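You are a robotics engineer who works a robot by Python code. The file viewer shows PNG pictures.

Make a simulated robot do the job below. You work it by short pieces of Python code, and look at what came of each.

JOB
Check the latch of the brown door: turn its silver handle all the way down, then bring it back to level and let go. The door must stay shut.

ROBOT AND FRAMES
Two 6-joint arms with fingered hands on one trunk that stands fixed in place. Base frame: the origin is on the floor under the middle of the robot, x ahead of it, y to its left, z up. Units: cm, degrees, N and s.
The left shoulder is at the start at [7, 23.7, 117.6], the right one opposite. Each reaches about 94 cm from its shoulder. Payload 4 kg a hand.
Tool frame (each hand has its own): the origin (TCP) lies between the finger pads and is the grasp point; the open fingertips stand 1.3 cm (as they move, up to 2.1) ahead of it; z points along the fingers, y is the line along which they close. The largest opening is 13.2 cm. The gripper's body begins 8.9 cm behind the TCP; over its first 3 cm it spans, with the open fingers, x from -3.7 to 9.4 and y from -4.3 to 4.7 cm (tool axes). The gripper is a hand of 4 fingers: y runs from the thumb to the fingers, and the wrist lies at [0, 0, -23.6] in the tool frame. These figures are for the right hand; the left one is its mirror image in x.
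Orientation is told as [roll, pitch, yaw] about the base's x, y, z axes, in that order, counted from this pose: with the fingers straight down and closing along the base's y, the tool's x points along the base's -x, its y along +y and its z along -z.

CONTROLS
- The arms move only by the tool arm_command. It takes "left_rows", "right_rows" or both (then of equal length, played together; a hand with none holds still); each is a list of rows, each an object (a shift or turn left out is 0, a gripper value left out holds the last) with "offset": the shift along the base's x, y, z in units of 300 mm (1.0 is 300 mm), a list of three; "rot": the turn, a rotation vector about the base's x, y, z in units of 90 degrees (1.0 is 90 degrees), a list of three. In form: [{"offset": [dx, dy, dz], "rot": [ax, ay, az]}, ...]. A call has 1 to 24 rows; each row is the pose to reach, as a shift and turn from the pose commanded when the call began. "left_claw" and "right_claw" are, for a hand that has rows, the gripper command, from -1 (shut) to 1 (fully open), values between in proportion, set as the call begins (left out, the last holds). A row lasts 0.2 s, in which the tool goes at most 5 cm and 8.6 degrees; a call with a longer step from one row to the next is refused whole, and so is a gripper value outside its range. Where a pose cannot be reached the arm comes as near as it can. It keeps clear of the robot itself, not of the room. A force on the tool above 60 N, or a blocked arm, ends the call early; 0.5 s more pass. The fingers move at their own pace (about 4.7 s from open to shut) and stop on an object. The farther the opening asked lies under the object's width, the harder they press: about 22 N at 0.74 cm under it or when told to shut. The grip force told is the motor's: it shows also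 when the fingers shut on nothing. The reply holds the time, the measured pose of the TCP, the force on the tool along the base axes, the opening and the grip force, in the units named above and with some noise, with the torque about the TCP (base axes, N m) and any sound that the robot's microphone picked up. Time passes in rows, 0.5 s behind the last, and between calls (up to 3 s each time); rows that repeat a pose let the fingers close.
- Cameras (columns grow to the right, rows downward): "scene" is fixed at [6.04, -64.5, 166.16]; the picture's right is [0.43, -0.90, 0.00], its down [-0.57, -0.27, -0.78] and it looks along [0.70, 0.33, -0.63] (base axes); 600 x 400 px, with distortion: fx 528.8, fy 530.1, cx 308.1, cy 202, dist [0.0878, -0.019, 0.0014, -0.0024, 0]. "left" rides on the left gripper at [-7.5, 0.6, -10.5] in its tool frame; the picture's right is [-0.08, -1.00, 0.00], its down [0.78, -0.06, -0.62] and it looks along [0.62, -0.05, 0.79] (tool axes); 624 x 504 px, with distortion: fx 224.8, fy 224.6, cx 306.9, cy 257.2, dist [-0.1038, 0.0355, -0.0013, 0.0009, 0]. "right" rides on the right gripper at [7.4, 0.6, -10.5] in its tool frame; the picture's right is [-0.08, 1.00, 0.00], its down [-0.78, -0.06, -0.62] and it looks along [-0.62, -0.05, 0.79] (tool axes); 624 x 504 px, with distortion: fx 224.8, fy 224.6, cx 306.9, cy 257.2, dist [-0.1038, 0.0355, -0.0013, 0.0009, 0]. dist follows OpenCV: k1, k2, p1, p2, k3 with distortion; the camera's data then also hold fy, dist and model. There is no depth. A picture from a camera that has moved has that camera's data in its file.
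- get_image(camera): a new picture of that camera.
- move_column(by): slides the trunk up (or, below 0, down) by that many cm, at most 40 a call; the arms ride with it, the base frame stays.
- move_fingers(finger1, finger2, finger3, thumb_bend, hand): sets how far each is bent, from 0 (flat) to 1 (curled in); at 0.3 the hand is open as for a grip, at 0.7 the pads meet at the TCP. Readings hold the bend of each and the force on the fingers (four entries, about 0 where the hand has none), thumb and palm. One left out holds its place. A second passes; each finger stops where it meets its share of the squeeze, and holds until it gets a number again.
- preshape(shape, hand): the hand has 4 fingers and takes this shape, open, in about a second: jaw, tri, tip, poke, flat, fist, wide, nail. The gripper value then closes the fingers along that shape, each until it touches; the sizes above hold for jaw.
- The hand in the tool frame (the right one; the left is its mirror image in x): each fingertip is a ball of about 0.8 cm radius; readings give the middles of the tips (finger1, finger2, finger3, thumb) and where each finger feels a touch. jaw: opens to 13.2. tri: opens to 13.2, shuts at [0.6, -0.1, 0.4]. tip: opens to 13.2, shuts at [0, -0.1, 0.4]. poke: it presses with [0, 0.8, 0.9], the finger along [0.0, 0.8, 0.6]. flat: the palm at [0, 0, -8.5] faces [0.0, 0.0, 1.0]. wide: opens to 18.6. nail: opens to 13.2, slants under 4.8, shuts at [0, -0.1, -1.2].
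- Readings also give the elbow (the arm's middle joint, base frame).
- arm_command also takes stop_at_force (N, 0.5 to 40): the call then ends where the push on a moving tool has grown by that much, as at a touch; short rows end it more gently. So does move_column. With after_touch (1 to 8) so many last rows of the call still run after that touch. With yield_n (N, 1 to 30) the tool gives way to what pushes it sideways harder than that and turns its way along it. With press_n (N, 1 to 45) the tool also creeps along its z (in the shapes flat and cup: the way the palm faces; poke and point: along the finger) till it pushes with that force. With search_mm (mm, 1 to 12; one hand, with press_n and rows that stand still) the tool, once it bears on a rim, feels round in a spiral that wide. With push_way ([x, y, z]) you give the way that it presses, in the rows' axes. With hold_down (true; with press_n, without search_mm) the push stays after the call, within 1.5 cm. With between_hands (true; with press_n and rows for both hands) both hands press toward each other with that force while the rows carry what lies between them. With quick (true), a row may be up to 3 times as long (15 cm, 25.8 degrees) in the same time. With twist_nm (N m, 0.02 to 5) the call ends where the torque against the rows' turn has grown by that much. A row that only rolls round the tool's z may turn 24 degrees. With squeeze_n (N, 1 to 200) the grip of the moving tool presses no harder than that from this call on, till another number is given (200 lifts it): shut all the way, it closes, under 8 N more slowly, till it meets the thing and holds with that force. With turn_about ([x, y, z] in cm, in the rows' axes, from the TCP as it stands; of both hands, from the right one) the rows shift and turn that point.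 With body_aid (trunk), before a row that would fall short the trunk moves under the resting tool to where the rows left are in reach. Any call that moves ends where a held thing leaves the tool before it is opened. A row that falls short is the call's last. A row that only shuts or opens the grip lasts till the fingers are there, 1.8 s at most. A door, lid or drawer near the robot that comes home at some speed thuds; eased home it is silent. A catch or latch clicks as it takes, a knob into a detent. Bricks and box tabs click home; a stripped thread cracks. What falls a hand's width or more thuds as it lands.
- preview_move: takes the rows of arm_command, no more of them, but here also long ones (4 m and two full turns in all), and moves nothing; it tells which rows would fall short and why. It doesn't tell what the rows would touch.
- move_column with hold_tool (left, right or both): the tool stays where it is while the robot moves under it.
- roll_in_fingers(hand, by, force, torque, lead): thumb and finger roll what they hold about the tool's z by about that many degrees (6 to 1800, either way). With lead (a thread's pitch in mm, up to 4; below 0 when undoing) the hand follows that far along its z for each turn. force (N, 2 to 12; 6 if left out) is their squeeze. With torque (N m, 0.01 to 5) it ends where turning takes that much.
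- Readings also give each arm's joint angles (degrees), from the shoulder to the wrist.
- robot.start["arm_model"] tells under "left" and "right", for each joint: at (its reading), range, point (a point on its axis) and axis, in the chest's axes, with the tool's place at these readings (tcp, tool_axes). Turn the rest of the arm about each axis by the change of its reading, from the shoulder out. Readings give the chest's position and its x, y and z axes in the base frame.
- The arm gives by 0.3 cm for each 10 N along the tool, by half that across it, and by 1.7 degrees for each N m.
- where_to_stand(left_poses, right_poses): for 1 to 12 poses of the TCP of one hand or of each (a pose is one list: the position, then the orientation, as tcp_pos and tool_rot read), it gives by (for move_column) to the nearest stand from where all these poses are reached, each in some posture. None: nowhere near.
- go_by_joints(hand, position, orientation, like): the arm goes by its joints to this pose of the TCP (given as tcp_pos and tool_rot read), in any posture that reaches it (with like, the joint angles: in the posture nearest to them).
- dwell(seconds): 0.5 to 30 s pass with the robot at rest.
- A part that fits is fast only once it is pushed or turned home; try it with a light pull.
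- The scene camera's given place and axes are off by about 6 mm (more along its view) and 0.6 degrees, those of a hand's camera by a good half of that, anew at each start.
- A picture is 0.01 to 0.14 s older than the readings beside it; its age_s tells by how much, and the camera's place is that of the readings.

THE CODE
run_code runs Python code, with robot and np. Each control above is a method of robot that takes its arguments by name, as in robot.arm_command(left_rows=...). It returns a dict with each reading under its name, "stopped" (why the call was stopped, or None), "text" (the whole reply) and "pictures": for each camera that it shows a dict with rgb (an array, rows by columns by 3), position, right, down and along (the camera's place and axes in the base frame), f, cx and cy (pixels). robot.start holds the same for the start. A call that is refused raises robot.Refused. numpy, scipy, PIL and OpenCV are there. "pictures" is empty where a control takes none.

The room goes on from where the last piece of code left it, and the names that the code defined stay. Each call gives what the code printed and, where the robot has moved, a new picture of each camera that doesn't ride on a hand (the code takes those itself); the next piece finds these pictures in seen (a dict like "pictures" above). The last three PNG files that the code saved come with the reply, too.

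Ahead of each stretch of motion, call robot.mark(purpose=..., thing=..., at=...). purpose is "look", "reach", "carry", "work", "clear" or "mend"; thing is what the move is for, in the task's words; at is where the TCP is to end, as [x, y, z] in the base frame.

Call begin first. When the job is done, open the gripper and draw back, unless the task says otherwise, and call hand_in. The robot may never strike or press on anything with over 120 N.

Request:
begin()

```text
The code runs in /workdir/runs/start0.
time: 0.0
left_tcp_pos: [66.53, -0.47, 122.14]
left_tool_rot: [0.0, 0.0, 0.0]
left_wrist_force: [-0.4, -0.3, -0.2]
left_ft_torque: [0.02, 0.0, 0.03]
left_grip_width: 13.15
left_finger_force: 0.0
left_shape: jaw
left_bend: [0.3, 0.3, 0.3, 0.3]
left_finger forces: [0.1, 0.0, 0.1, 0.0, 0.0, 0.0]
left_fingertips: [[-2.3, 7.33, 0.53], [-0.02, 7.36, 0.5], [2.35, 7.39, 0.54], [0.02, -7.7, 0.34]]
left_joint angles: [113.7, -20.1, 0.0, 3.1, 8.8, -115.2, 112.3]
left_elbow: [36.68, 11.18, 134.24]
right_tcp_pos: [27.49, -39.43, 119.25]
right_tool_rot: [0.0, 0.0, 0.0]
right_wrist_force: [-0.7, -0.2, 0.0]
right_ft_torque: [-0.01, 0.01, 0.03]
right_grip_width: 13.2
right_finger_force: 0.1
right_shape: jaw
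right_bend: [0.3, 0.3, 0.3, 0.3]
right_finger forces: [0.0, 0.1, 0.0, 0.0, 0.0, 0.0]
right_fingertips: [[2.35, 7.44, 0.49], [-0.07, 7.42, 0.53], [-2.31, 7.4, 0.54], [0.01, -7.53, 0.46]]
right_joint angles: [39.1, 113.3, 0.0, 128.2, -48.5, 107.7, 126.6]
right_elbow: [0.25, -56.52, 130.35]
trunk travel left (down, up): [-65.9, 28.1]
chest position: [-0.0, -0.08, 117.55]
chest axes: [[1.0, -0.0002, -0.0003], [0.0002, 1.0, 0.0001], [0.0003, -0.0001, 1.0]]
at 0 s; pictures: scene
```

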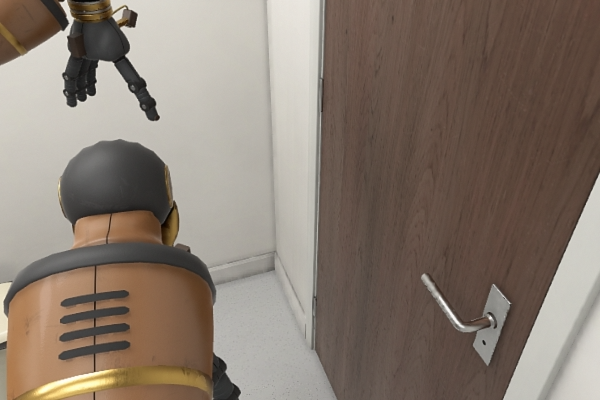

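```python
import json, cv2
from PIL import Image
print(robot.start.keys())
print(json.dumps(robot.start["arm_model"],default=lambda o:np.asarray(o).tolist()))
P0={}
for c in ["scene","left","right"]:
    r=robot.get_image(camera=c)
    p=r["pictures"][c]; P0[c]=p
    print(c,{k:v for k,v in p.items() if k!="rgb"})
    im=Image.fromarray(p["rgb"]); im=im.resize((im.width*2,im.height*2),Image.LANCZOS); im.save(c+"0.png")
```

```text
dict_keys(['stopped', 'text', 'time', 'left_tcp_pos', 'left_tool_rot', 'left_wrist_force', 'left_ft_torque', 'left_grip_width', 'left_finger_force', 'left_shape', 'left_bend', 'left_finger forces', 'left_fingertips', 'left_joint angles', 'left_elbow', 'right_tcp_pos', 'right_tool_rot', 'right_wrist_force', 'right_ft_torque', 'right_grip_width', 'right_finger_force', 'right_shape', 'right_bend', 'right_finger forces', 'right_fingertips', 'right_joint angles', 'right_elbow', 'trunk travel left (down, up)', 'chest position', 'chest axes', 'pictures', 'arm_model'])
{"left": {"at": [113.71, -20.14, 0.0, 3.1, 8.8, -115.17, 112.33], "range": [[-66.0, 170.0], [-23.0, 147.0], [0.0, 0.0], [2.0, 144.0], [-164.0, 164.0], [-115.0, 115.0], [-172.0, 172.0]], "point": [[6.97, 16.39, 0.03], [6.97, 23.69, 0.02], [16.21, 19.98, 4.09], [36.51, 11.35, 16.43], [47.06, 7.53, 18.3], [66.49, -0.45, 28.21], [66.5, -0.46, 22.71]], "axis": [[0.0, -1.0, 0.0001], [-0.4023, 0.0001, 0.9155], [0.0, 0.0, 0.0], [-0.3152, -0.9389, -0.1384], [-0.8365, 0.3438, -0.4267], [-0.3801, -0.925, 0.0], [-0.0015, 0.0006, 1.0]], "slides": [false, false, false, false, false, false, false], "tcp": [66.52, -0.47, 4.57], "tool_axes": [[-1.0, 0.0002, -0.0015], [0.0002, 1.0, -0.0006], [0.0015, -0.0006, -1.0]]}, "right": {"at": [39.06, 113.33, 0.0, 128.19, -48.5, 107.74, 126.6], "range": [[-66.0, 170.0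], [-23.0, 147.0], [0.0, 0.0], [2.0, 144.0], [-164.0, 164.0], [-115.0, 115.0], [-172.0, 172.0]], "point": [[6.97, -16.36, 0.03], [6.97, -23.66, 0.03], [4.28, -33.53, 3.34], [0.44, -56.57, 13.02], [9.69, -52.62, 18.34], [27.45, -39.43, 25.43], [27.45, -39.43, 19.93]], "axis": [[0.0, -1.0, 0.0001], [-0.7763, -0.0001, -0.6304], [0.0, 0.0, 0.0], [-0.5789, 0.3961, 0.7127], [0.7645, 0.5678, 0.3053], [-0.5961, 0.8029, -0.0006], [0.001, -0.0001, -1.0]], "slides": [false, false, false, false, false, false, false], "tcp": [27.47, -39.43, 1.79], "tool_axes": [[-1.0, 0.0001, -0.001], [0.0001, 1.0, -0.0001], [0.001, -0.0001, -1.0]]}}
scene {'position': array([  6.04, -64.5 , 166.16]), 'right': array([ 0.4257, -0.9049,  0.    ]), 'down': array([-0.5688, -0.2676, -0.7777]), 'along': array([ 0.7037,  0.331 , -0.6286]), 'f': 528.8, 'cx': 308.1, 'cy': 202.0, 'fy': 530.1, 'dist': array([ 0.0878, -0.019 ,  0.0014, -0.0024,  0.    ]), 'model': 'radial', 'age_s': 0.023}
left {'position': array([7.4020e+01, 1.3000e-01, 1.3233e+02]), 'right': array([ 7.780e-02, -9.969e-01,  7.000e-04]), 'down': array([-0.7847, -0.0608,  0.6169]), 'along': array([-0.6149, -0.0485, -0.7871]), 'f': 224.8, 'cx': 306.9, 'cy': 257.2, 'fy': 224.6, 'dist': array([-0.1038,  0.0355, -0.0013,  0.0009,  0.    ]), 'model': 'radial', 'age_s': 0.048}
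right {'position': array([ 20.16, -38.9 , 129.75]), 'right': array([ 0.078 ,  0.997 , -0.0012]), 'down': array([ 0.7857, -0.0607,  0.6156]), 'along': array([ 0.6137, -0.049 , -0.788 ]), 'f': 224.8, 'cx': 306.9, 'cy': 257.2, 'fy': 224.6, 'dist': array([-0.1038,  0.0355, -0.0013,  0.0009,  0.    ]), 'model': 'radial', 'age_s': 0.031}
at 0 s; pictures: scene0.png, left0.png, right0.png
```

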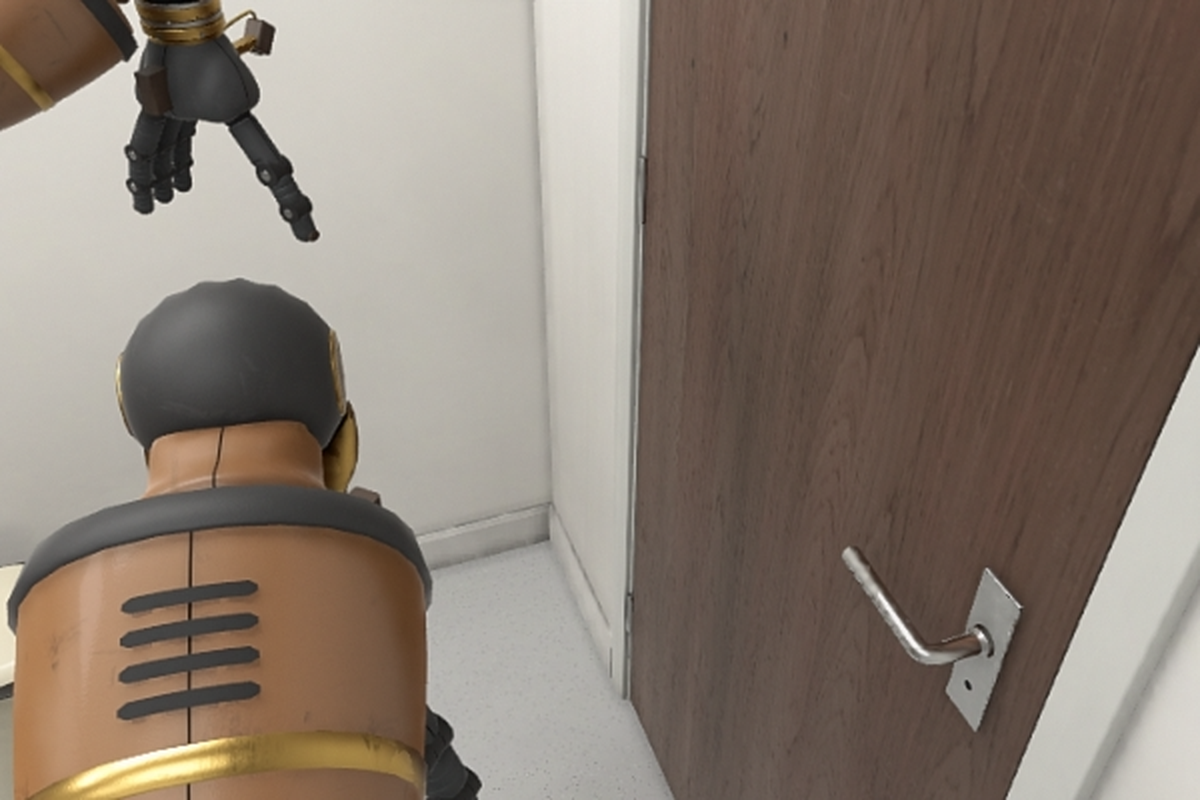

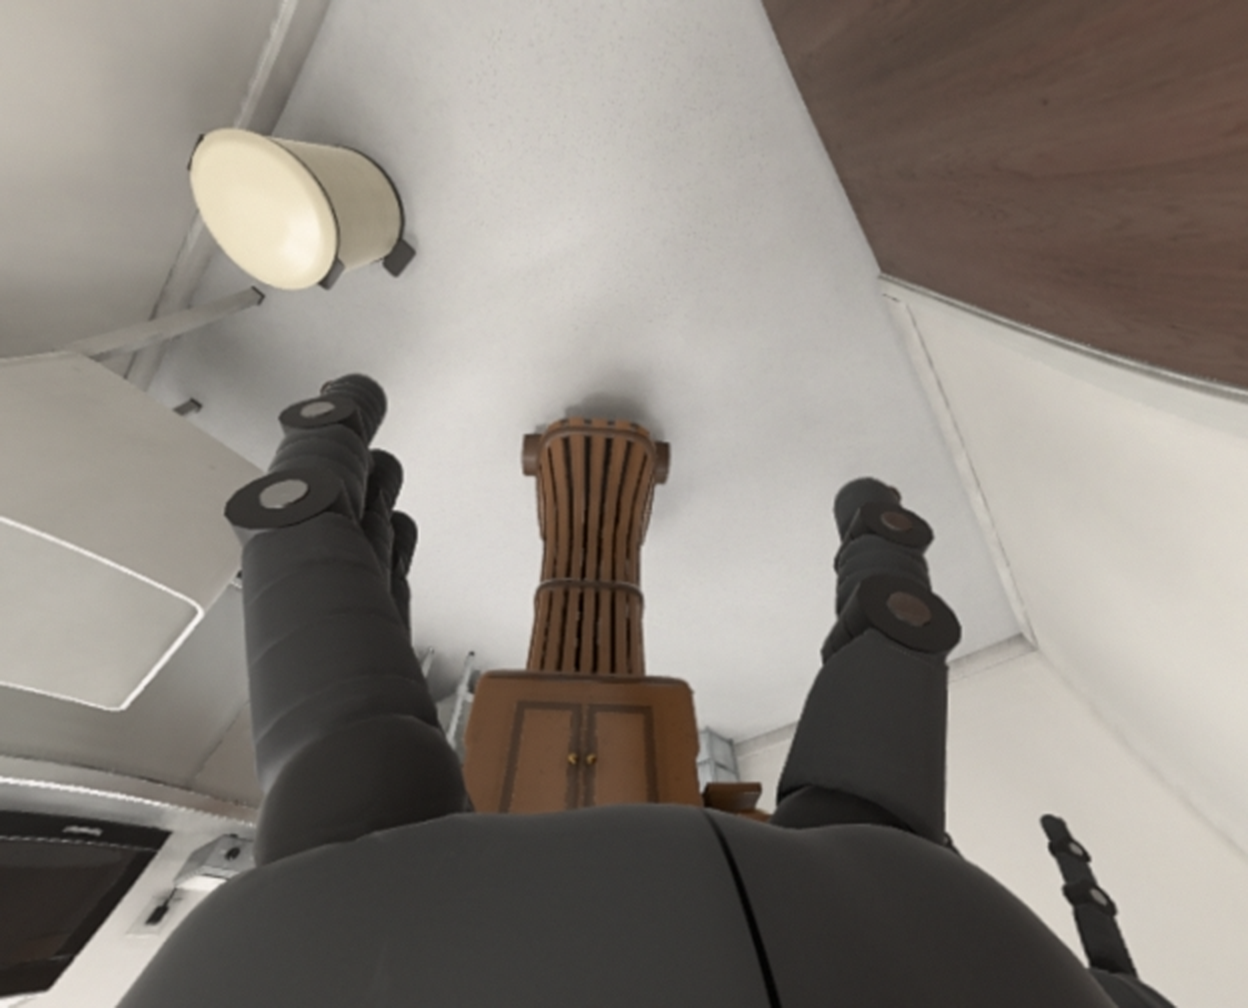

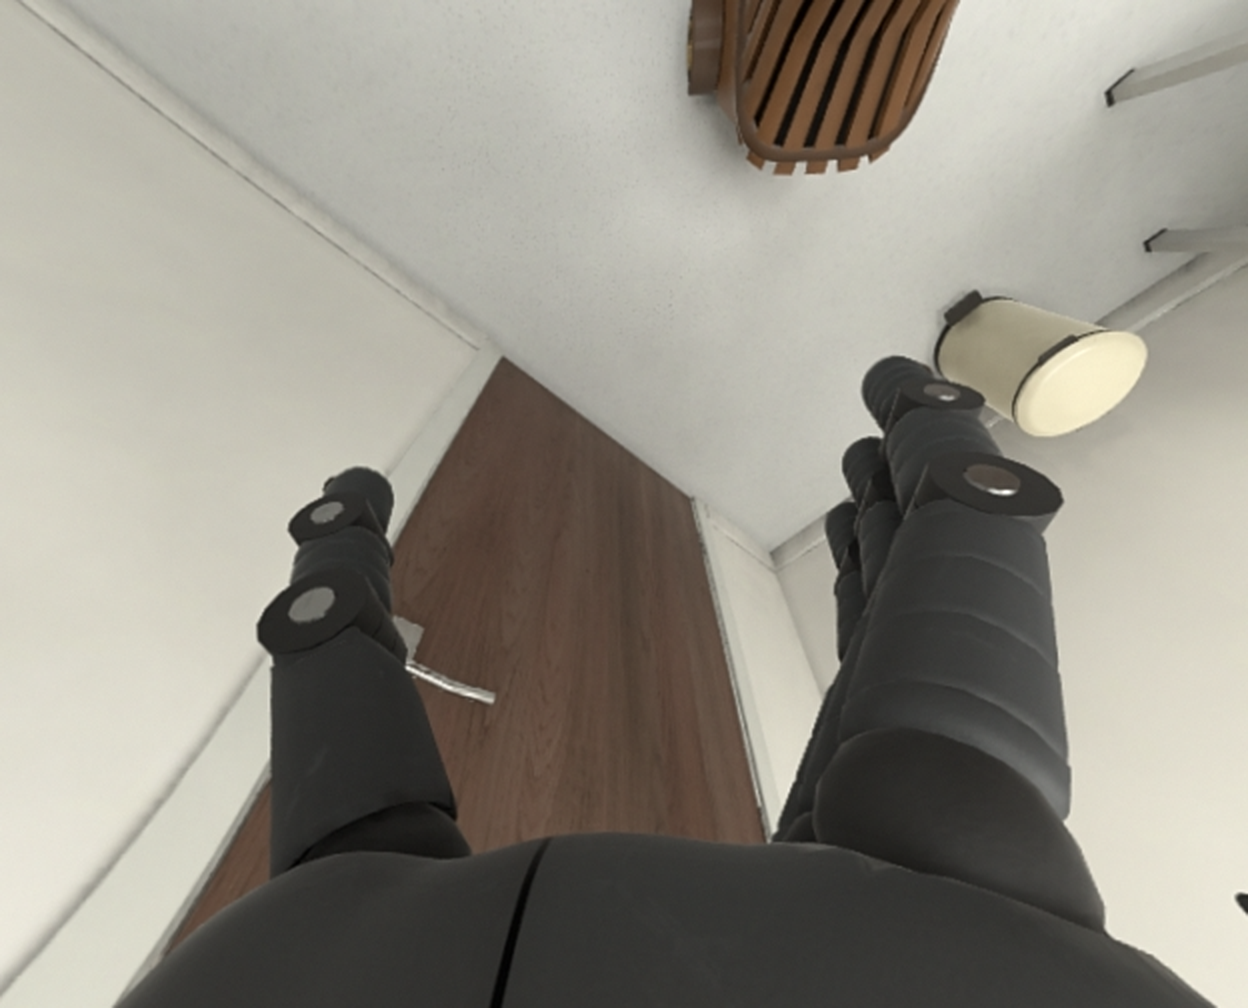

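```python
from PIL import ImageDraw
def crop(p,box,s,name,pts=None):
    im=Image.fromarray(p["rgb"]).crop(box); im=im.resize((im.width*s,im.height*s),Image.BICUBIC)
    d=ImageDraw.Draw(im)
    for x in range((box[0]//10+1)*10,box[2],10):
        X=(x-box[0]+.5)*s; d.line([X,0,X,8],fill=(255,255,0)); d.text((X+2,8),str(x),fill=(255,255,0))
    for y in range((box[1]//10+1)*10,box[3],10):
        Y=(y-box[1]+.5)*s; d.line([0,Y,8,Y],fill=(255,255,0)); d.text((10,Y-4),str(y),fill=(255,255,0))
    if pts is not None:
        for u,v in pts:
            X=(u-box[0]+.5)*s;Y=(v-box[1]+.5)*s; d.ellipse([X-2,Y-2,X+2,Y+2],fill=(0,255,0))
    im.save(name)
def K(p): return np.array([[p["f"],0,p["cx"]],[0,p["fy"],p["cy"]],[0,0,1.]])
def Rm(p): return np.array([p["right"],p["down"],p["along"]])
def ray(p,u,v):
    x=cv2.undistortPointsIter(np.array([[[u,v]]],float),K(p),np.array(p["dist"]),None,None,(3,100,1e-9))[0,0]
    d=Rm(p).T@np.array([x[0],x[1],1]); return np.array(p["position"]),d/np.linalg.norm(d)
def proj(p,X):
    X=np.atleast_2d(X).astype(float); Xc=(X-p["position"])@Rm(p).T
    return cv2.projectPoints(Xc,np.zeros(3),np.zeros(3),K(p),np.array(p["dist"]))[0][:,0]
def tri(rays):
    A=sum(np.eye(3)-np.outer(d,d) for o,d in rays); b=sum((np.eye(3)-np.outer(d,d))@o for o,d in rays)
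    X=np.linalg.solve(A,b); return X,[np.linalg.norm(np.cross(X-o,d)) for o,d in rays]
def onz(r,z=0): o,d=r; return o+d*(z-o[2])/d[2]
crop(P0["scene"],(405,260,535,380),8,"a.png")
crop(P0["right"],(180,295,260,365),12,"b.png")
for n,(u,v) in dict(a=(251,178),b=(346,249),w=(0,-8),c=(385,276)).items(): print("R",n,onz(ray(P0["right"],u,v)))
for n,(u,v) in dict(b=(315,349),m=(337,399),c=(275,269)).items(): print("S",n,onz(ray(P0["scene"],u,v)))
for n,(u,v) in dict(a=(440,136),m=(381,0)).items(): print("L",n,onz(ray(P0["left"],u,v)))
print(tri([ray(P0["scene"],424,276),ray(P0["right"],247,349)]))
```

```text
R a [ 60.28514987 -74.90761368   0.        ]
R b [115.95625582 -18.55897798   0.        ]
R w [ -14.14790349 -152.89805852    0.        ]
R c [144.92924076  13.36294362   0.        ]
S b [115.04015397 -16.09487611   0.        ]
S m [100.24652835 -31.10281365   0.        ]
S c [144.48366402  16.3870904    0.        ]
L a [ 60.09609114 -73.93372213   0.        ]
L m [106.37773883 -27.76106479   0.        ]
(array([ 67.24966558, -56.41508945, 102.99336287]), [np.float64(0.28932862523594033), np.float64(0.2893286252359281)])
at 0 s; pictures: a.png, b.png
```

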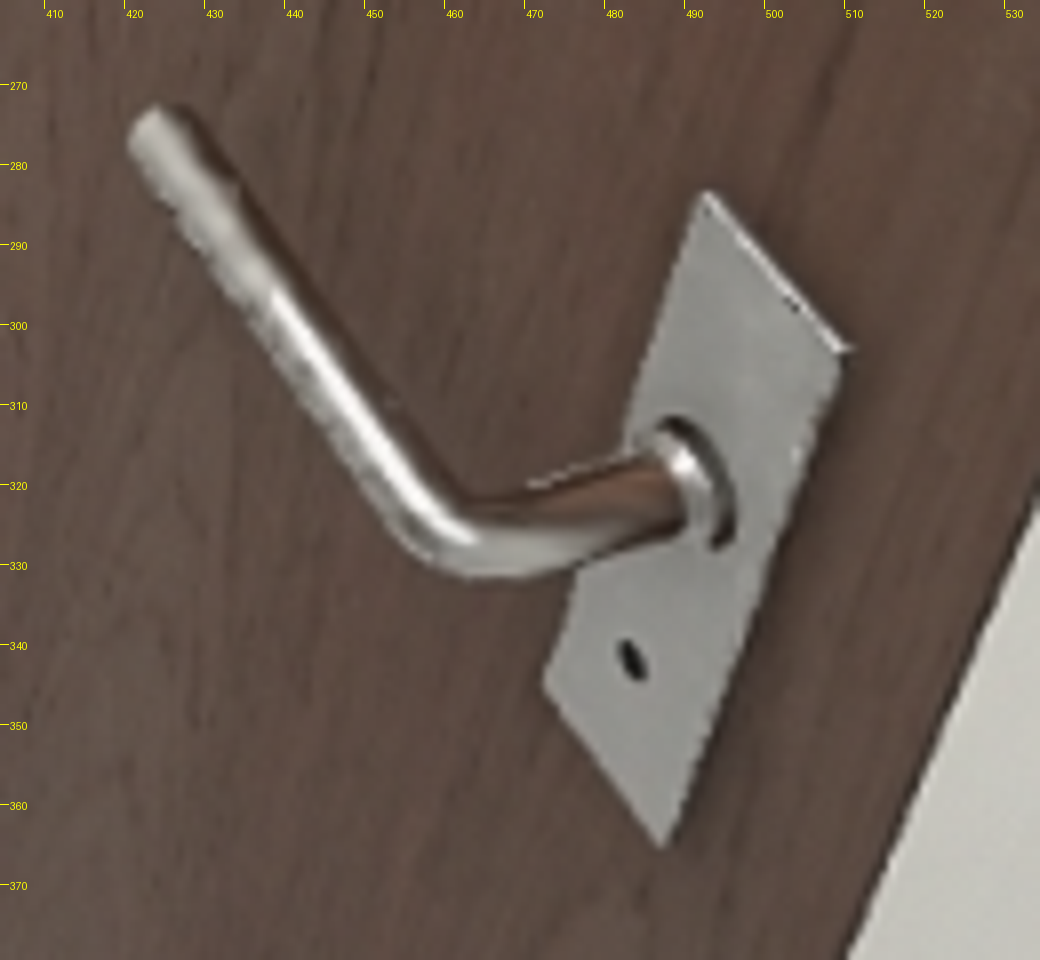

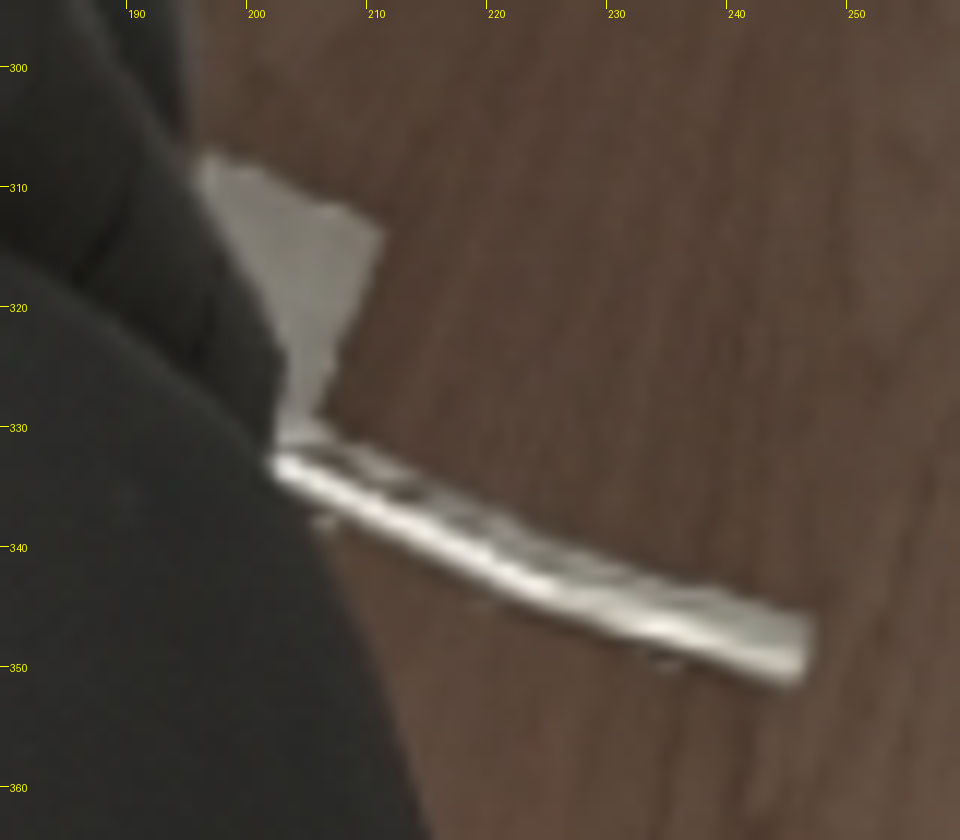

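```python
S,Rr=P0["scene"],P0["right"]
for nme,a,b in [("tip",(424.5,275.5),(246.8,348.8)),("plateBL",(472,345),(211.5,313.7)),("plateBR",(487,365.5),(196.5,307))]:
    print(nme,tri([ray(S,*a),ray(Rr,*b)]))
u=np.array([1,1,0])/2**.5; n=np.array([-1,1,0])/2**.5; ez=np.array([0,0,1.])
def onpl(r,nn,c): o,d=r; return o+d*(c-o@nn)/(d@nn)
def L(X): return np.round([X@u,X@n,X[2]],2)
for c in (-93,-94,-95):
  print(c)
  for nme,a in dict(TL=(492.5,283.5),TR=(510,303.5),BL=(472,345),BR=(487,365.5),hub=(490.5,319.7),key=(483.5,342)).items():
    print(" ",nme,L(onpl(ray(S,*a),n,c)))
for z in (102,103):
  for a in [(424.5,275.5),(433,287),(441,298),(449,310),(457,321),(465,326.5),(475,324.5),(486,320.7)]:
    print(z,a,L(onz(ray(S,*a),z)))
  for a in [(246.8,348.8),(235,346.2),(225,343),(215,338.5),(205,333.8)]:
    print(z,"R",a,L(onz(ray(Rr,*a),z)))
crop(S,(290,40,400,400),3,"a.png")
```

```text
tip (array([ 67.39751532, -56.48458832, 102.91351236]), [np.float64(0.349405846487187), np.float64(0.34940584648719586)])
plateBL (array([ 63.31957636, -66.10863982,  95.53477892]), [np.float64(0.36897342025018004), np.float64(0.3689734202501845)])
plateBR (array([ 60.4076575 , -68.84915775,  95.73519626]), [np.float64(0.40109144970915284), np.float64(0.4010914497091676)])
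-93
  TL [ -0.64 -93.   108.25]
  TR [ -4.62 -93.   108.33]
  BL [ -0.35 -93.    93.39]
  BR [ -4.38 -93.    93.45]
  hub [ -2.31 -93.   102.09]
  key [ -2.35 -93.    96.76]
-94
  TL [  0.3  -94.   106.91]
  TR [ -3.77 -94.   106.99]
  BL [  0.6 -94.   91.7]
  BR [ -3.52 -94.    91.76]
  hub [ -1.41 -94.   100.6 ]
  key [ -1.45 -94.    95.15]
-95
  TL [  1.25 -95.   105.57]
  TR [ -2.91 -95.   105.65]
  BL [  1.55 -95.    90.01]
  BR [ -2.67 -95.    90.08]
  hub [ -0.5  -95.    99.12]
  key [ -0.55 -95.    93.54]
102 (424.5, 275.5) [  8.88 -88.28 102.  ]
102 (433, 287) [  6.23 -88.31 102.  ]
102 (441, 298) [  3.82 -88.31 102.  ]
102 (449, 310) [  1.35 -88.21 102.  ]
102 (457, 321) [ -0.84 -88.22 102.  ]
102 (465, 326.5) [ -2.1  -88.78 102.  ]
102 (475, 324.5) [ -2.26 -90.38 102.  ]
102 (486, 320.7) [ -2.2  -92.32 102.  ]
102 R (246.8, 348.8) [  7.98 -88.77 102.  ]
102 R (235, 346.2) [  5.27 -89.68 102.  ]
102 R (225, 343) [  2.83 -90.05 102.  ]
102 R (215, 338.5) [  0.2  -89.91 102.  ]
102 R (205, 333.8) [ -2.36 -89.72 102.  ]
103 (424.5, 275.5) [  8.09 -87.68 103.  ]
103 (433, 287) [  5.49 -87.71 103.  ]
103 (441, 298) [  3.12 -87.71 103.  ]
103 (449, 310) [  0.69 -87.61 103.  ]
103 (457, 321) [ -1.47 -87.62 103.  ]
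103 (465, 326.5) [ -2.71 -88.17 103.  ]
103 (475, 324.5) [ -2.87 -89.74 103.  ]
103 (486, 320.7) [ -2.81 -91.66 103.  ]
103 R (246.8, 348.8) [  7.21 -87.08 103.  ]
103 R (235, 346.2) [  4.61 -87.96 103.  ]
103 R (225, 343) [  2.25 -88.31 103.  ]
103 R (215, 338.5) [ -0.29 -88.18 103.  ]
103 R (205, 333.8) [ -2.75 -87.99 103.  ]
at 0 s; pictures: a.png
```

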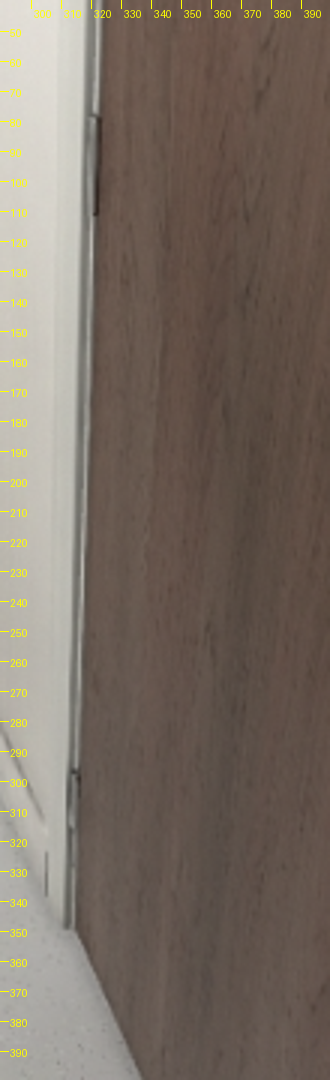

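```python
from scipy.spatial.transform import Rotation as Ro
from scipy.optimize import least_squares
M=robot.start["arm_model"]["right"]
B0=np.diag([-1.,1,-1])
def R_of(rpy): return Ro.from_euler("xyz",rpy,degrees=True).as_matrix()@B0
def rpy_of(R): return Ro.from_matrix(R@B0.T).as_euler("xyz",degrees=True)
chest=np.array(robot.start["chest position"])
def fk(q):
    R=np.eye(3);t=np.zeros(3);pts=[]
    for i in range(7):
        a=np.array(M["axis"][i]);p=np.array(M["point"][i]); pts.append(R@p+t+chest)
        if i==2: continue
        Ri=Ro.from_rotvec(a*np.radians(q[i]-M["at"][i])).as_matrix()
        t=R@(p-Ri@p)+t;R=R@Ri
    return R@np.array(M["tcp"])+t+chest,R@np.array(M["tool_axes"]).T,pts
idx=[0,1,3,4,5,6]
def ik(p,R,q0):
    def f(x):
        q=np.zeros(7);q[idx]=x;a,b,_=fk(q);return np.r_[a-p,Ro.from_matrix(b@R.T).as_rotvec()*30]
    rg=np.array(M["range"])[idx]
    s=least_squares(f,np.clip(np.array(q0)[idx],rg[:,0]+.01,rg[:,1]-.01),bounds=(rg[:,0],rg[:,1]));q=np.zeros(7);q[idx]=s.x;return q,np.linalg.norm(s.fun)
def W(a,b,z): return a*u+b*n+z*ez
RA=np.array([u,ez,-n]).T; RB=np.array([-u,-ez,-n]).T
p0=np.array(robot.start["right_tcp_pos"]);R0=R_of(robot.start["right_tool_rot"])
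def rows_to(p0,R0,poses): return [{"offset":((p-p0)/30).tolist(),"rot":(Ro.from_matrix(R@R0.T).as_rotvec(degrees=True)/90).tolist()} for p,R in poses]
for nm,RT in (("A",RA),("B",RB)):
    print(nm,rpy_of(RT))
    q=np.array(M["at"]);pre=W(4.5,-76,102.7);rv=Ro.from_matrix(RT@R0.T).as_rotvec()
    poses=[(p0+(pre-p0)*s,Ro.from_rotvec(rv*s).as_matrix()@R0) for s in np.linspace(.1,1,10)]
    g=W(4.5,-88,102.7);h=W(-2.6,-88,102.7)
    for th in (0,20,40,60):
        Q=Ro.from_rotvec(n*np.radians(th)).as_matrix();poses.append((h+Q@(g-h),Q@RT))
    for p,R in poses:
        q,e=ik(p,R,q);print(np.round(q),round(e,2),np.round(fk(q)[2][3]))
    print(robot.preview_move(right_rows=rows_to(p0,R0,poses))["text"])
```

```text
A [  90.    0. -135.]
[ 47.  94.   0. 129. -59. 115. 145.] 1.71 [  7. -59. 122.]
[ 47.  90.   0. 130. -69. 112. 155.] 4.42 [  9. -60. 120.]
[ 43.  90.   0. 132. -79. 104. 165.] 6.89 [  9. -60. 120.]
[ 37.  90.   0. 132. -90.  96. 172.] 9.08 [  9. -60. 119.]
[  37.   75.    0.  129. -110.  102.  172.] 12.17 [ 15. -58. 112.]
[  27.   41.    0.  144. -164.  115.  172.] 12.34 [ 22. -47.  95.]
[  33.   41.    0.  138. -164.  115.  172.] 14.54 [ 24. -47.  96.]
[  34.   42.    0.  128. -164.  105.  172.] 19.22 [ 24. -48.  97.]
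[  34.   42.    0.  117. -164.   92.  172.] 24.67 [ 25. -48.  98.]
[  34.   42.    0.  102. -164.   70.  172.] 30.18 [ 24. -48.  97.]
[ 14.  37.   0. 104. -33. -58.  61.] 0.0 [ 17. -46.  91.]
[ 11.  37.   0. 103. -36. -56.  44.] 0.0 [ 16. -45.  90.]
[  8.  38.   0. 102. -37. -54.  28.] 0.0 [ 14. -46.  90.]
[  5.  41.   0. 101. -38. -54.  13.] 0.0 [ 12. -47.  91.]
right hand would fall short: row 1, 2, 3, 4, 5, 6, 7, 8, 9, 10, 11, 12, 13, 14 (row 1: joint 5 at its end (1 is at the shoulder); short by 2.2 cm and 9.0 degrees; another posture of the arm reaches the last pose; with body_aid the robot looks for a place from which the rows are in reach)
right fingertips at the last pose, as now bent (base frame): [[68.6, -56.6, 98.4], [67.8, -57.4, 100.4], [67.0, -58.2, 102.4], [58.6, -66.4, 92.9]]
B [-90.   0.  45.]
[ 32. 122.   0. 131. -56.  97. 120.] 0.0 [ -0. -54. 135.]
[ 25. 128.   0. 134. -64.  88. 117.] 0.0 [  0. -52. 139.]
[ 19. 133.   0. 137. -73.  79. 119.] 0.0 [  2. -50. 142.]
[ 11. 138.   0. 140. -85.  73. 125.] 0.0 [  5. -48. 144.]
[   3.  141.    0.  142. -100.   69.  133.] 0.0 [  9. -46. 146.]
[  -7.  144.    0.  142. -115.   70.  143.] 0.0 [ 14. -45. 146.]
[ -18.  145.    0.  141. -130.   76.  152.] 0.0 [ 19. -44. 145.]
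[ -29.  146.    0.  138. -143.   83.  157.] 0.0 [ 24. -44. 142.]
[ -40.  147.    0.  133. -153.   90.  160.] 0.0 [ 28. -43. 139.]
[ -50.  147.    0.  125. -163.   96.  160.] 0.07 [ 32. -43. 135.]
[ -53.  145.    0.  103. -164.   78.  156.] 0.8 [ 32. -44. 132.]
[ -58.  145.    0.  102. -164.   79.  139.] 0.94 [ 34. -44. 131.]
[ -61.  145.    0.  100. -164.   80.  121.] 1.43 [ 34. -44. 129.]
[ -63.  145.    0.  100. -164.   81.  102.] 2.22 [ 34. -44. 128.]
right hand would fall short: row 11, 12, 13, 14 (row 11: joint 2, 4 at its end (1 is at the shoulder); short by 7.0 cm and 1.0 degrees; another posture of the arm reaches the last pose; with body_aid the robot looks for a place from which the rows are in reach)
right fingertips at the last pose, as now bent (base frame): [[57.9, -67.3, 95.0], [58.7, -66.4, 93.0], [59.5, -65.6, 91.0], [67.8, -57.3, 100.4]]
at 0 s; pictures: scene
```

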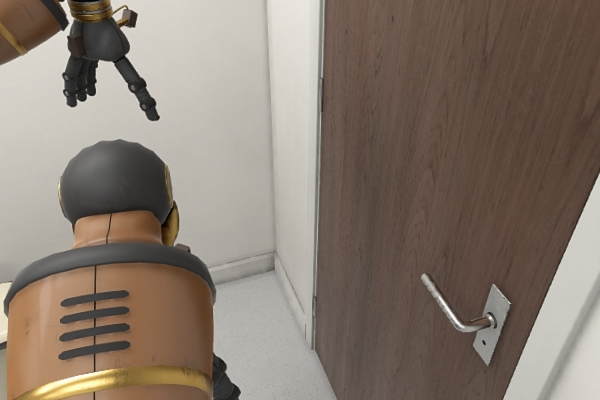

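```python
rng=np.random.default_rng(0);rg=np.array(M["range"]);q0=np.array(M["at"])
sol={}
for nm,RT in (("A",RA),("B",RB)):
    ss=[]
    for k in range(40):
        q,e=ik(W(4.5,-77,102.7),RT,rng.uniform(rg[:,0],rg[:,1]))
        if e<.05 and not any(np.abs(q-s).max()<3 for s in ss): ss.append(q)
    sol[nm]=ss
    for q in ss:
        path=np.array([fk(q0+(q-q0)*s)[0] for s in np.linspace(0,1,21)])
        d=path[-1]-path[0];d/=np.linalg.norm(d)
        print(nm,np.round(q),"elbow",np.round(fk(q)[2][3]),"dev",np.linalg.norm(np.cross(path-path[0],d),axis=1).max().round(1),"min n",(path@n).min().round(1),"minz",path[:,2].min().round(1))
        print([L(p).round().tolist() for p in path[::2]])
```

```text
A [ -50.  146.    0.  124. -163.   95.  -20.] elbow [ 32. -44. 135.] dev 14.0 min n -77.8 minz 102.7
[[-9.0, -47.0, 119.0], [-10.0, -52.0, 117.0], [-11.0, -57.0, 116.0], [-13.0, -61.0, 115.0], [-13.0, -65.0, 114.0], [-13.0, -69.0, 114.0], [-12.0, -72.0, 114.0], [-9.0, -75.0, 113.0], [-5.0, -77.0, 111.0], [-1.0, -78.0, 108.0], [4.0, -77.0, 103.0]]
A [  2.  34.   0. 124. -38. -69.  58.] elbow [ 11. -44.  88.] dev 30.4 min n -77.5 minz 102.7
[[-9.0, -47.0, 119.0], [1.0, -47.0, 118.0], [9.0, -47.0, 119.0], [16.0, -47.0, 122.0], [20.0, -49.0, 126.0], [21.0, -54.0, 129.0], [21.0, -60.0, 131.0], [18.0, -67.0, 129.0], [14.0, -73.0, 123.0], [10.0, -77.0, 114.0], [4.0, -77.0, 103.0]]
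A [   2.   34.    0.  124.  142.   69. -122.] elbow [ 11. -44.  88.] dev 22.3 min n -77.4 minz 102.7
[[-9.0, -47.0, 119.0], [-5.0, -40.0, 119.0], [-3.0, -34.0, 122.0], [-3.0, -31.0, 128.0], [-5.0, -34.0, 135.0], [-7.0, -40.0, 140.0], [-8.0, -50.0, 141.0], [-7.0, -62.0, 137.0], [-5.0, -71.0, 128.0], [-1.0, -76.0, 116.0], [4.0, -77.0, 103.0]]
A [-50. 146.   0. 124.  17. -95. 160.] elbow [ 32. -44. 135.] dev 23.9 min n -77.5 minz 102.7
[[-9.0, -47.0, 119.0], [-1.0, -47.0, 118.0], [7.0, -47.0, 117.0], [14.0, -49.0, 116.0], [19.0, -53.0, 116.0], [22.0, -59.0, 114.0], [22.0, -65.0, 111.0], [20.0, -71.0, 108.0], [16.0, -75.0, 105.0], [10.0, -77.0, 103.0], [4.0, -77.0, 103.0]]
B [   2.   34.    0.  124.  -38.  -69. -122.] elbow [ 11. -44.  88.] dev 30.4 min n -77.5 minz 102.7
[[-9.0, -47.0, 119.0], [1.0, -47.0, 118.0], [9.0, -47.0, 119.0], [16.0, -47.0, 122.0], [20.0, -49.0, 126.0], [21.0, -54.0, 129.0], [21.0, -60.0, 131.0], [18.0, -67.0, 129.0], [14.0, -73.0, 123.0], [10.0, -77.0, 114.0], [4.0, -77.0, 103.0]]
B [ -50.  146.    0.  124. -163.   95.  160.] elbow [ 32. -44. 135.] dev 14.0 min n -77.8 minz 102.7
[[-9.0, -47.0, 119.0], [-10.0, -52.0, 117.0], [-11.0, -57.0, 116.0], [-13.0, -61.0, 115.0], [-13.0, -65.0, 114.0], [-13.0, -69.0, 114.0], [-12.0, -72.0, 114.0], [-9.0, -75.0, 113.0], [-5.0, -77.0, 111.0], [-1.0, -78.0, 108.0], [4.0, -77.0, 103.0]]
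B [  2.  34.   0. 124. 142.  69.  58.] elbow [ 11. -44.  88.] dev 22.3 min n -77.4 minz 102.7
[[-9.0, -47.0, 119.0], [-5.0, -40.0, 119.0], [-3.0, -34.0, 122.0], [-3.0, -31.0, 128.0], [-5.0, -34.0, 135.0], [-7.0, -40.0, 140.0], [-8.0, -50.0, 141.0], [-7.0, -62.0, 137.0], [-5.0, -71.0, 128.0], [-1.0, -76.0, 116.0], [4.0, -77.0, 103.0]]
B [-50. 146.   0. 124.  17. -95. -21.] elbow [ 32. -44. 135.] dev 23.9 min n -77.5 minz 102.7
[[-9.0, -47.0, 119.0], [-1.0, -47.0, 118.0], [7.0, -47.0, 117.0], [14.0, -49.0, 116.0], [19.0, -53.0, 116.0], [22.0, -59.0, 114.0], [22.0, -65.0, 111.0], [20.0, -71.0, 108.0], [16.0, -75.0, 105.0], [10.0, -77.0, 103.0], [4.0, -77.0, 103.0]]
at 0 s; pictures: none, as the robot has not moved
```

```python
def Rpitch(phi):
    z=-n*np.cos(np.radians(phi))-ez*np.sin(np.radians(phi));x=-u;return np.array([x,np.cross(z,x),z]).T
g=W(4.5,-88,102.7);h=W(-2.6,-88,102.7)
for phi in (10,20,30):
    RT=Rpitch(phi);print(phi,rpy_of(RT))
    q=np.array(M["at"]);pre=g-RT[:,2]*9;rv=Ro.from_matrix(RT@R0.T).as_rotvec()
    poses=[(p0+(pre-p0)*s,Ro.from_rotvec(rv*s).as_matrix()@R0) for s in np.linspace(.1,1,10)]
    for th in (0,20,40,60,75,90):
        Q=Ro.from_rotvec(n*np.radians(th)).as_matrix();poses.append((h+Q@(g-h),Q@RT))
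    for i,(p,R) in enumerate(poses):
        q,e=ik(p,R,q)
        if i>=9 or i==4: print(np.round(q),round(e,2),np.round(fk(q)[2][3]))
    print(robot.preview_move(right_rows=rows_to(p0,R0,poses))["text"])
```

```text
10 [-80.   0.  45.]
[  5. 136.   0. 136. -95.  71. 123.] 0.0 [  8. -49. 143.]
[ -39.  141.    0.  123. -159.   80.  148.] 0.0 [ 27. -46. 137.]
[ -46.  140.    0.  106. -161.   67.  148.] 0.0 [ 29. -47. 134.]
[ -52.  144.    0.  103. -158.   70.  132.] 0.0 [ 32. -45. 133.]
[ -56.  146.    0.  102. -156.   74.  116.] 0.0 [ 33. -44. 131.]
[ -60.  145.    0.  100. -156.   78.   98.] 0.0 [ 34. -44. 129.]
[ -62.  144.    0.   99. -158.   81.   85.] 0.0 [ 34. -45. 128.]
[ -64.  141.    0.   99. -162.   84.   71.] 0.0 [ 33. -46. 127.]
every row is in reach
right fingertips at the last pose, as now bent (base frame): [[54.6, -68.7, 98.0], [54.6, -68.7, 95.7], [54.6, -68.7, 93.4], [66.8, -60.1, 95.7]]
20 [-70.   0.  45.]
[  7. 134.   0. 132. -88.  71. 115.] 0.0 [  7. -49. 143.]
[ -30.  138.    0.  122. -149.   68.  137.] 0.0 [ 23. -48. 139.]
[ -41.  139.    0.  105. -152.   56.  139.] 0.0 [ 27. -47. 136.]
[ -47.  146.    0.  102. -145.   61.  124.] 0.0 [ 31. -44. 135.]
[ -53.  147.    0.  100. -144.   66.  109.] 0.87 [ 33. -43. 133.]
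[ -58.  147.    0.   99. -145.   73.   94.] 1.47 [ 34. -43. 131.]
[ -62.  147.    0.   97. -146.   78.   82.] 1.35 [ 35. -43. 129.]
[ -66.  147.    0.   95. -147.   84.   71.] 0.74 [ 36. -43. 127.]
right hand would fall short: row 13, 14, 15, 16 (row 13: joint 2 at its end (1 is at the shoulder); short by 1.2 cm and 10.0 degrees; another posture of the arm reaches the last pose; with body_aid the robot looks for a place from which the rows are in reach)
right fingertips at the last pose, as now bent (base frame): [[53.9, -67.7, 98.0], [53.9, -67.7, 95.7], [53.9, -67.7, 93.4], [67.4, -61.3, 95.7]]
30 [-60.   0.  45.]
[  8. 133.   0. 128. -82.  72. 107.] 0.0 [  7. -50. 142.]
[ -23.  137.    0.  118. -134.   57.  123.] 0.0 [ 20. -48. 140.]
[ -37.  139.    0.  102. -138.   46.  126.] 0.0 [ 25. -47. 137.]
[ -45.  147.    0.   99. -130.   52.  113.] 0.09 [ 30. -43. 137.]
[ -49.  147.    0.   98. -132.   60.  100.] 2.33 [ 32. -43. 135.]
[ -55.  147.    0.   97. -135.   69.   87.] 3.64 [ 33. -43. 132.]
[ -60.  147.    0.   96. -137.   76.   78.] 3.94 [ 34. -43. 130.]
[ -64.  147.    0.   94. -140.   84.   68.] 3.62 [ 35. -43. 128.]
right hand would fall short: row 13, 14, 15, 16 (row 13: joint 2 at its end (1 is at the shoulder); short by 2.4 cm and 21.0 degrees; another posture of the arm reaches the last pose; with body_aid the robot looks for a place from which the rows are in reach)
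right fingertips at the last pose, as now bent (base frame): [[53.4, -66.5, 98.0], [53.4, -66.5, 95.7], [53.4, -66.5, 93.4], [67.8, -62.5, 95.7]]
at 0 s; pictures: scene
```

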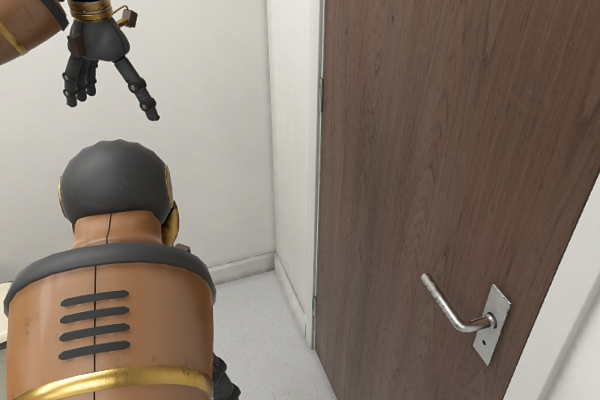

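```python
def margin(phi,yaw,dz,g=g,h=h):
    RT=Ro.from_rotvec(ez*np.radians(yaw)).as_matrix()@Rpitch(phi);q=np.array([-46,140,0,106,-155,67,148.]);m=[];qs=[]
    for th in (0,20,40,60):
        Q=Ro.from_rotvec(n*np.radians(th)).as_matrix();q,e=ik(h+Q@(g-h)-ez*dz,Q@RT,q)
        m.append(np.minimum(q-rg[:,0],rg[:,1]-q)[idx].min()-e*3);qs.append(q)
    qs=np.array(qs);return round(min(m),1),qs.min(0).round()[[0,4]],qs.max(0).round()[[1,6]]
for dz in (-10,-5,0,5,10):
  for yaw in (0,8,-8):
    print(dz,yaw,[(phi,margin(phi,yaw,dz)[0].item()) for phi in (5,10,15,20,25)])
```

```text
-10 0 [(5, -0.8), (10, 5.8), (15, 2.9), (20, -0.2), (25, -3.9)]
-10 8 [(5, -6.0), (10, -0.8), (15, 6.6), (20, 3.8), (25, 0.1)]
-10 -8 [(5, 0.0), (10, -1.2), (15, -3.2), (20, -5.7), (25, -8.2)]
-5 0 [(5, -1.1), (10, 4.0), (15, 1.5), (20, -1.9), (25, -5.4)]
-5 8 [(5, -9.1), (10, -4.9), (15, 0.2), (20, 2.6), (25, -0.9)]
-5 -8 [(5, -1.6), (10, -2.6), (15, -4.8), (20, -7.0), (25, -10.1)]
0 0 [(5, -0.5), (10, 1.4), (15, -1.1), (20, -4.4), (25, -7.7)]
0 8 [(5, -10.9), (10, -7.9), (15, -3.8), (20, 0.6), (25, -2.8)]
0 -8 [(5, -4.0), (10, -5.4), (15, -7.2), (20, -9.7), (25, -12.8)]
5 0 [(5, -4.8), (10, -3.8), (15, -4.7), (20, -7.7), (25, -10.8)]
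5 8 [(5, -11.5), (10, -9.5), (15, -6.6), (20, -2.8), (25, -5.6)]
5 -8 [(5, -12.2), (10, -11.2), (15, -11.6), (20, -13.5), (25, -16.2)]
10 0 [(5, -16.1), (10, -15.0), (15, -14.2), (20, -14.2), (25, -15.5)]
10 8 [(5, -12.2), (10, -10.0), (15, -8.1), (20, -7.2), (25, -9.2)]
10 -8 [(5, -23.3), (10, -22.3), (15, -21.4), (20, -21.4), (25, -22.2)]
at 0 s; pictures: none, as the robot has not moved
```

```python
N=24
pre=W(4.0,-77,103.2)
qe,e=ik(pre,RA,[2,34,0,124,-38,-69,58])
def full(x):
    Q=np.zeros((N+1,7));Q[0]=q0;Q[-1]=qe;Q[1:-1][:,idx]=x.reshape(N-1,6);return Q
def cost(x):
    Q=full(x);F=[fk(q) for q in Q];Pp=np.array([f[0] for f in F])
    dr=np.array([Ro.from_matrix(F[i+1][1]@F[i][1].T).as_rotvec(degrees=True) for i in range(N)])
    lim=np.maximum(0,6-np.minimum(Q-rg[:,0],rg[:,1]-Q))[:,idx]
    return np.r_[(np.diff(Pp,axis=0)/1.6).ravel(),(dr/5).ravel(),(np.diff(Q,axis=0)/14).ravel(),lim.ravel()*.3]
x0=np.array([q0+(qe-q0)*s for s in np.linspace(0,1,N+1)])[1:-1][:,idx].ravel()
import time;t=time.time()
s=least_squares(cost,x0,max_nfev=12);Qp=full(s.x);print(time.time()-t)
F=[fk(q) for q in Qp]
for i,(q,f) in enumerate(zip(Qp,F)):
    print(i,np.round(q),L(f[0]).round(1),"elb",f[2][3].round(),"z",f[1][:,2].round(2), None if i==0 else np.degrees(Ro.from_matrix(f[1]@F[i-1][1].T).magnitude()).round(1))
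poses=[(f[0],f[1]) for f in F[1:]]
r=robot.preview_move(right_rows=rows_to(p0,R0,poses));print(r["text"],[k for k in r])
```

```text
4.926445007324219
0 [ 39. 113.   0. 128. -48. 108. 127.] [ -8.5 -47.4 119.3] elb [  0. -57. 131.] z [ 0. -0. -1.] None
1 [ 35. 112.   0. 126. -51. 103. 127.] [ -6.5 -49.5 118.6] elb [  2. -57. 131.] z [ 0.03  0.05 -1.  ] 4.2
2 [ 31. 112.   0. 123. -52.  99. 127.] [ -4.4 -51.7 117.9] elb [  3. -57. 130.] z [ 0.07  0.11 -0.99] 4.3
3 [ 28. 111.   0. 120. -54.  94. 126.] [ -2.5 -53.8 117.1] elb [  4. -57. 130.] z [ 0.11  0.16 -0.98] 4.5
4 [ 24. 110.   0. 118. -54.  89. 126.] [ -0.6 -56.  116.2] elb [  5. -57. 130.] z [ 0.16  0.21 -0.96] 4.6
5 [ 21. 110.   0. 115. -55.  83. 126.] [  1.3 -58.1 115.4] elb [  6. -58. 130.] z [ 0.21  0.26 -0.94] 4.7
6 [ 17. 109.   0. 113. -55.  78. 125.] [  3.1 -60.3 114.5] elb [  6. -58. 130.] z [ 0.26  0.31 -0.91] 4.9
7 [ 14. 108.   0. 111. -55.  72. 124.] [  4.9 -62.4 113.6] elb [  7. -58. 129.] z [ 0.32  0.35 -0.88] 5.1
8 [ 11. 107.   0. 109. -54.  66. 123.] [  6.6 -64.5 112.7] elb [  8. -58. 129.] z [ 0.38  0.39 -0.84] 5.3
9 [  7. 107.   0. 107. -53.  59. 122.] [  8.2 -66.5 111.7] elb [  9. -58. 128.] z [ 0.44  0.42 -0.79] 5.5
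10 [  4. 106.   0. 106. -51.  52. 121.] [  9.7 -68.5 110.8] elb [  9. -58. 127.] z [ 0.51  0.45 -0.73] 5.8
11 [  0. 105.   0. 105. -49.  44. 119.] [ 11.1 -70.5 109.8] elb [ 10. -58. 127.] z [ 0.58  0.47 -0.66] 6.2
12 [ -3. 103.   0. 104. -47.  36. 117.] [ 12.4 -72.3 108.8] elb [ 11. -59. 126.] z [ 0.66  0.47 -0.59] 6.6
13 [ -7. 102.   0. 104. -43.  27. 114.] [ 13.5 -74.  107.8] elb [ 11. -59. 125.] z [ 0.73  0.46 -0.5 ] 7.1
14 [-10. 100.   0. 105. -39.  17. 110.] [ 14.2 -75.4 106.8] elb [ 11. -59. 123.] z [ 0.81  0.42 -0.4 ] 7.7
15 [-13.  97.   0. 107. -35.   6. 105.] [ 14.6 -76.5 105.9] elb [ 11. -59. 121.] z [ 0.88  0.36 -0.31] 8.3
16 [-15.  94.   0. 110. -31.  -5. 100.] [ 14.3 -77.3 105.1] elb [ 11. -60. 119.] z [ 0.94  0.27 -0.21] 8.8
17 [-15.  89.   0. 113. -27. -16.  94.] [ 13.6 -77.6 104.6] elb [ 10. -60. 116.] z [ 0.98  0.15 -0.13] 8.8
18 [-15.  83.   0. 117. -25. -26.  89.] [ 12.4 -77.7 104.2] elb [  9. -59. 113.] z [ 1.    0.03 -0.07] 8.5
19 [-14.  76.   0. 120. -24. -35.  83.] [ 11.  -77.6 103.9] elb [  8. -59. 109.] z [ 0.99 -0.1  -0.02] 8.3
20 [-11.  68.   0. 122. -24. -43.  77.] [  9.5 -77.6 103.7] elb [  7. -57. 104.] z [ 0.97 -0.23  0.01] 8.2
21 [ -9.  60.   0. 124. -25. -50.  72.] [  8.1 -77.4 103.5] elb [  7. -55.  99.] z [ 0.93 -0.36  0.03] 8.3
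22 [ -6.  51.   0. 125. -28. -57.  67.] [  6.7 -77.3 103.4] elb [  8. -52.  95.] z [ 0.88 -0.48  0.03] 8.4
23 [ -2.  43.   0. 125. -32. -64.  62.] [  5.3 -77.2 103.3] elb [  9. -48.  91.] z [ 0.8  -0.6   0.02] 8.5
24 [  2.  36.   0. 124. -37. -70.  59.] [  4.  -77.  103.2] elb [ 11. -45.  89.] z [ 0.71 -0.71  0.  ] 8.7
right hand would fall short: row 16 (row 16: the arm can't take that pose from this posture; short by 0.5 cm and 4.0 degrees; another posture of the arm reaches the last pose; with body_aid the robot looks for a place from which the rows are in reach)
right fingertips at the last pose, as now bent (base frame): [[59.3, -50.4, 110.7], [57.6, -52.0, 110.7], [56.0, -53.6, 110.7], [57.6, -51.9, 95.8]] ['stopped', 'text', 'right hand would fall short', 'right fingertips at the last pose, as now bent (base frame)', 'pictures']
at 0 s; pictures: scene
```

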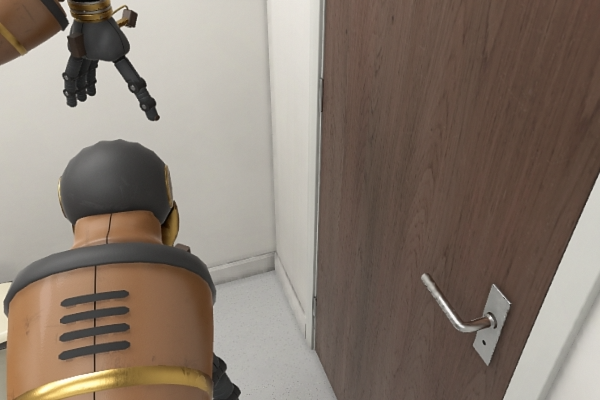

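```python
from scipy.interpolate import CubicSpline
def plan(wp,wq,nclear,pre):
    global qe
    qe,e=ik(pre,RA,[2,34,0,124,-38,-69,58])
    def cost(x):
        Q=full(x);F=[fk(q) for q in Q];Pp=np.array([f[0] for f in F])
        dr=np.array([Ro.from_matrix(F[i+1][1]@F[i][1].T).as_rotvec(degrees=True) for i in range(N)])
        lim=np.maximum(0,8-np.minimum(Q-rg[:,0],rg[:,1]-Q))[:,idx]
        cl=np.maximum(0,nclear-(Pp@n))[:18]
        return np.r_[(np.diff(Pp,axis=0)/wp).ravel(),(dr/5).ravel(),(np.diff(Q,axis=0)/wq).ravel(),lim.ravel()*.3,cl*.3,np.maximum(0,np.linalg.norm(dr,axis=1)-7.6)]
    s=least_squares(cost,Qp[1:-1][:,idx].ravel(),max_nfev=14);return full(s.x)
plans={}
for key in [(1.0,14,-71),(1.3,9,-71)]:
    Q=plan(*key,pre);plans[key]=Q;F=[fk(q) for q in Q]
    Pp=np.array([f[0] for f in F]);dr=[np.degrees(Ro.from_matrix(F[i+1][1]@F[i][1].T).magnitude()) for i in range(N)]
    print(key,"len",np.linalg.norm(np.diff(Pp,axis=0),axis=1).sum().round(1),"rot",np.sum(dr).round(),np.max(dr).round(1))
    print(np.c_[Q,[L(p) for p in Pp]].round()[::2]);print(Q[:,5].round())
    print(robot.preview_move(right_rows=rows_to(p0,R0,[(f[0],f[1]) for f in F[1:]]))["text"])
```

```text
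(1.0, 14, -71) len 52.7 rot 166.0 8.0
[[ 39. 113.   0. 128. -48. 108. 127.  -9. -47. 119.]
 [ 32. 110.   0. 123. -52. 100. 129.  -4. -51. 118.]
 [ 25. 107.   0. 119. -54.  90. 130.  -0. -55. 116.]
 [ 19. 105.   0. 114. -54.  79. 131.   4. -59. 114.]
 [ 13. 103.   0. 111. -54.  67. 131.   8. -62. 112.]
 [  6. 101.   0. 108. -51.  52. 129.  11. -66. 110.]
 [ -2.  98.   0. 108. -47.  32. 126.  15. -69. 108.]
 [-11.  98.   0. 111. -37.   9. 117.  17. -72. 106.]
 [-16.  94.   0. 118. -26. -14. 103.  16. -73. 105.]
 [-15.  83.   0. 123. -20. -33.  89.  14. -74. 104.]
 [-11.  66.   0. 127. -19. -48.  76.  10. -75. 104.]
 [ -5.  49.   0. 127. -26. -60.  65.   7. -76. 104.]
 [  2.  36.   0. 124. -37. -70.  59.   4. -77. 103.]]
[108. 104. 100.  95.  90.  85.  79.  73.  67.  60.  52.  43.  32.  21.
   9.  -3. -14. -24. -33. -41. -48. -54. -60. -65. -70.]
every row is in reach
right fingertips at the last pose, as now bent (base frame): [[59.3, -50.4, 110.7], [57.6, -52.0, 110.7], [56.0, -53.6, 110.7], [57.6, -51.9, 95.8]]
(1.3, 9, -71) len 53.3 rot 167.0 7.8
[[ 39. 113.   0. 128. -48. 108. 127.  -9. -47. 119.]
 [ 31. 112.   0. 123. -51.  97. 126.  -4. -51. 118.]
 [ 23. 110.   0. 118. -52.  85. 125.   1. -55. 116.]
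 [ 16. 108.   0. 114. -51.  73. 123.   6. -59. 114.]
 [  9. 106.   0. 111. -49.  59. 121.  10. -63. 112.]
 [  2. 102.   0. 109. -46.  42. 117.  14. -67. 110.]
 [ -5.  98.   0. 110. -41.  23. 112.  16. -70. 108.]
 [-11.  93.   0. 114. -36.   2. 103.  17. -72. 106.]
 [-15.  85.   0. 119. -31. -17.  94.  16. -73. 105.]
 [-14.  74.   0. 123. -28. -32.  84.  13. -74. 104.]
 [-11.  60.   0. 126. -28. -46.  74.  10. -75. 104.]
 [ -5.  47.   0. 126. -31. -58.  65.   7. -76. 103.]
 [  2.  36.   0. 124. -37. -70.  59.   4. -77. 103.]]
[108. 102.  97.  91.  85.  79.  73.  66.  59.  51.  42.  33.  23.  13.
   2.  -7. -17. -25. -32. -39. -46. -52. -58. -64. -70.]
every row is in reach
right fingertips at the last pose, as now bent (base frame): [[59.3, -50.4, 110.7], [57.6, -52.0, 110.7], [56.0, -53.6, 110.7], [57.6, -51.9, 95.8]]
at 0 s; pictures: scene
```

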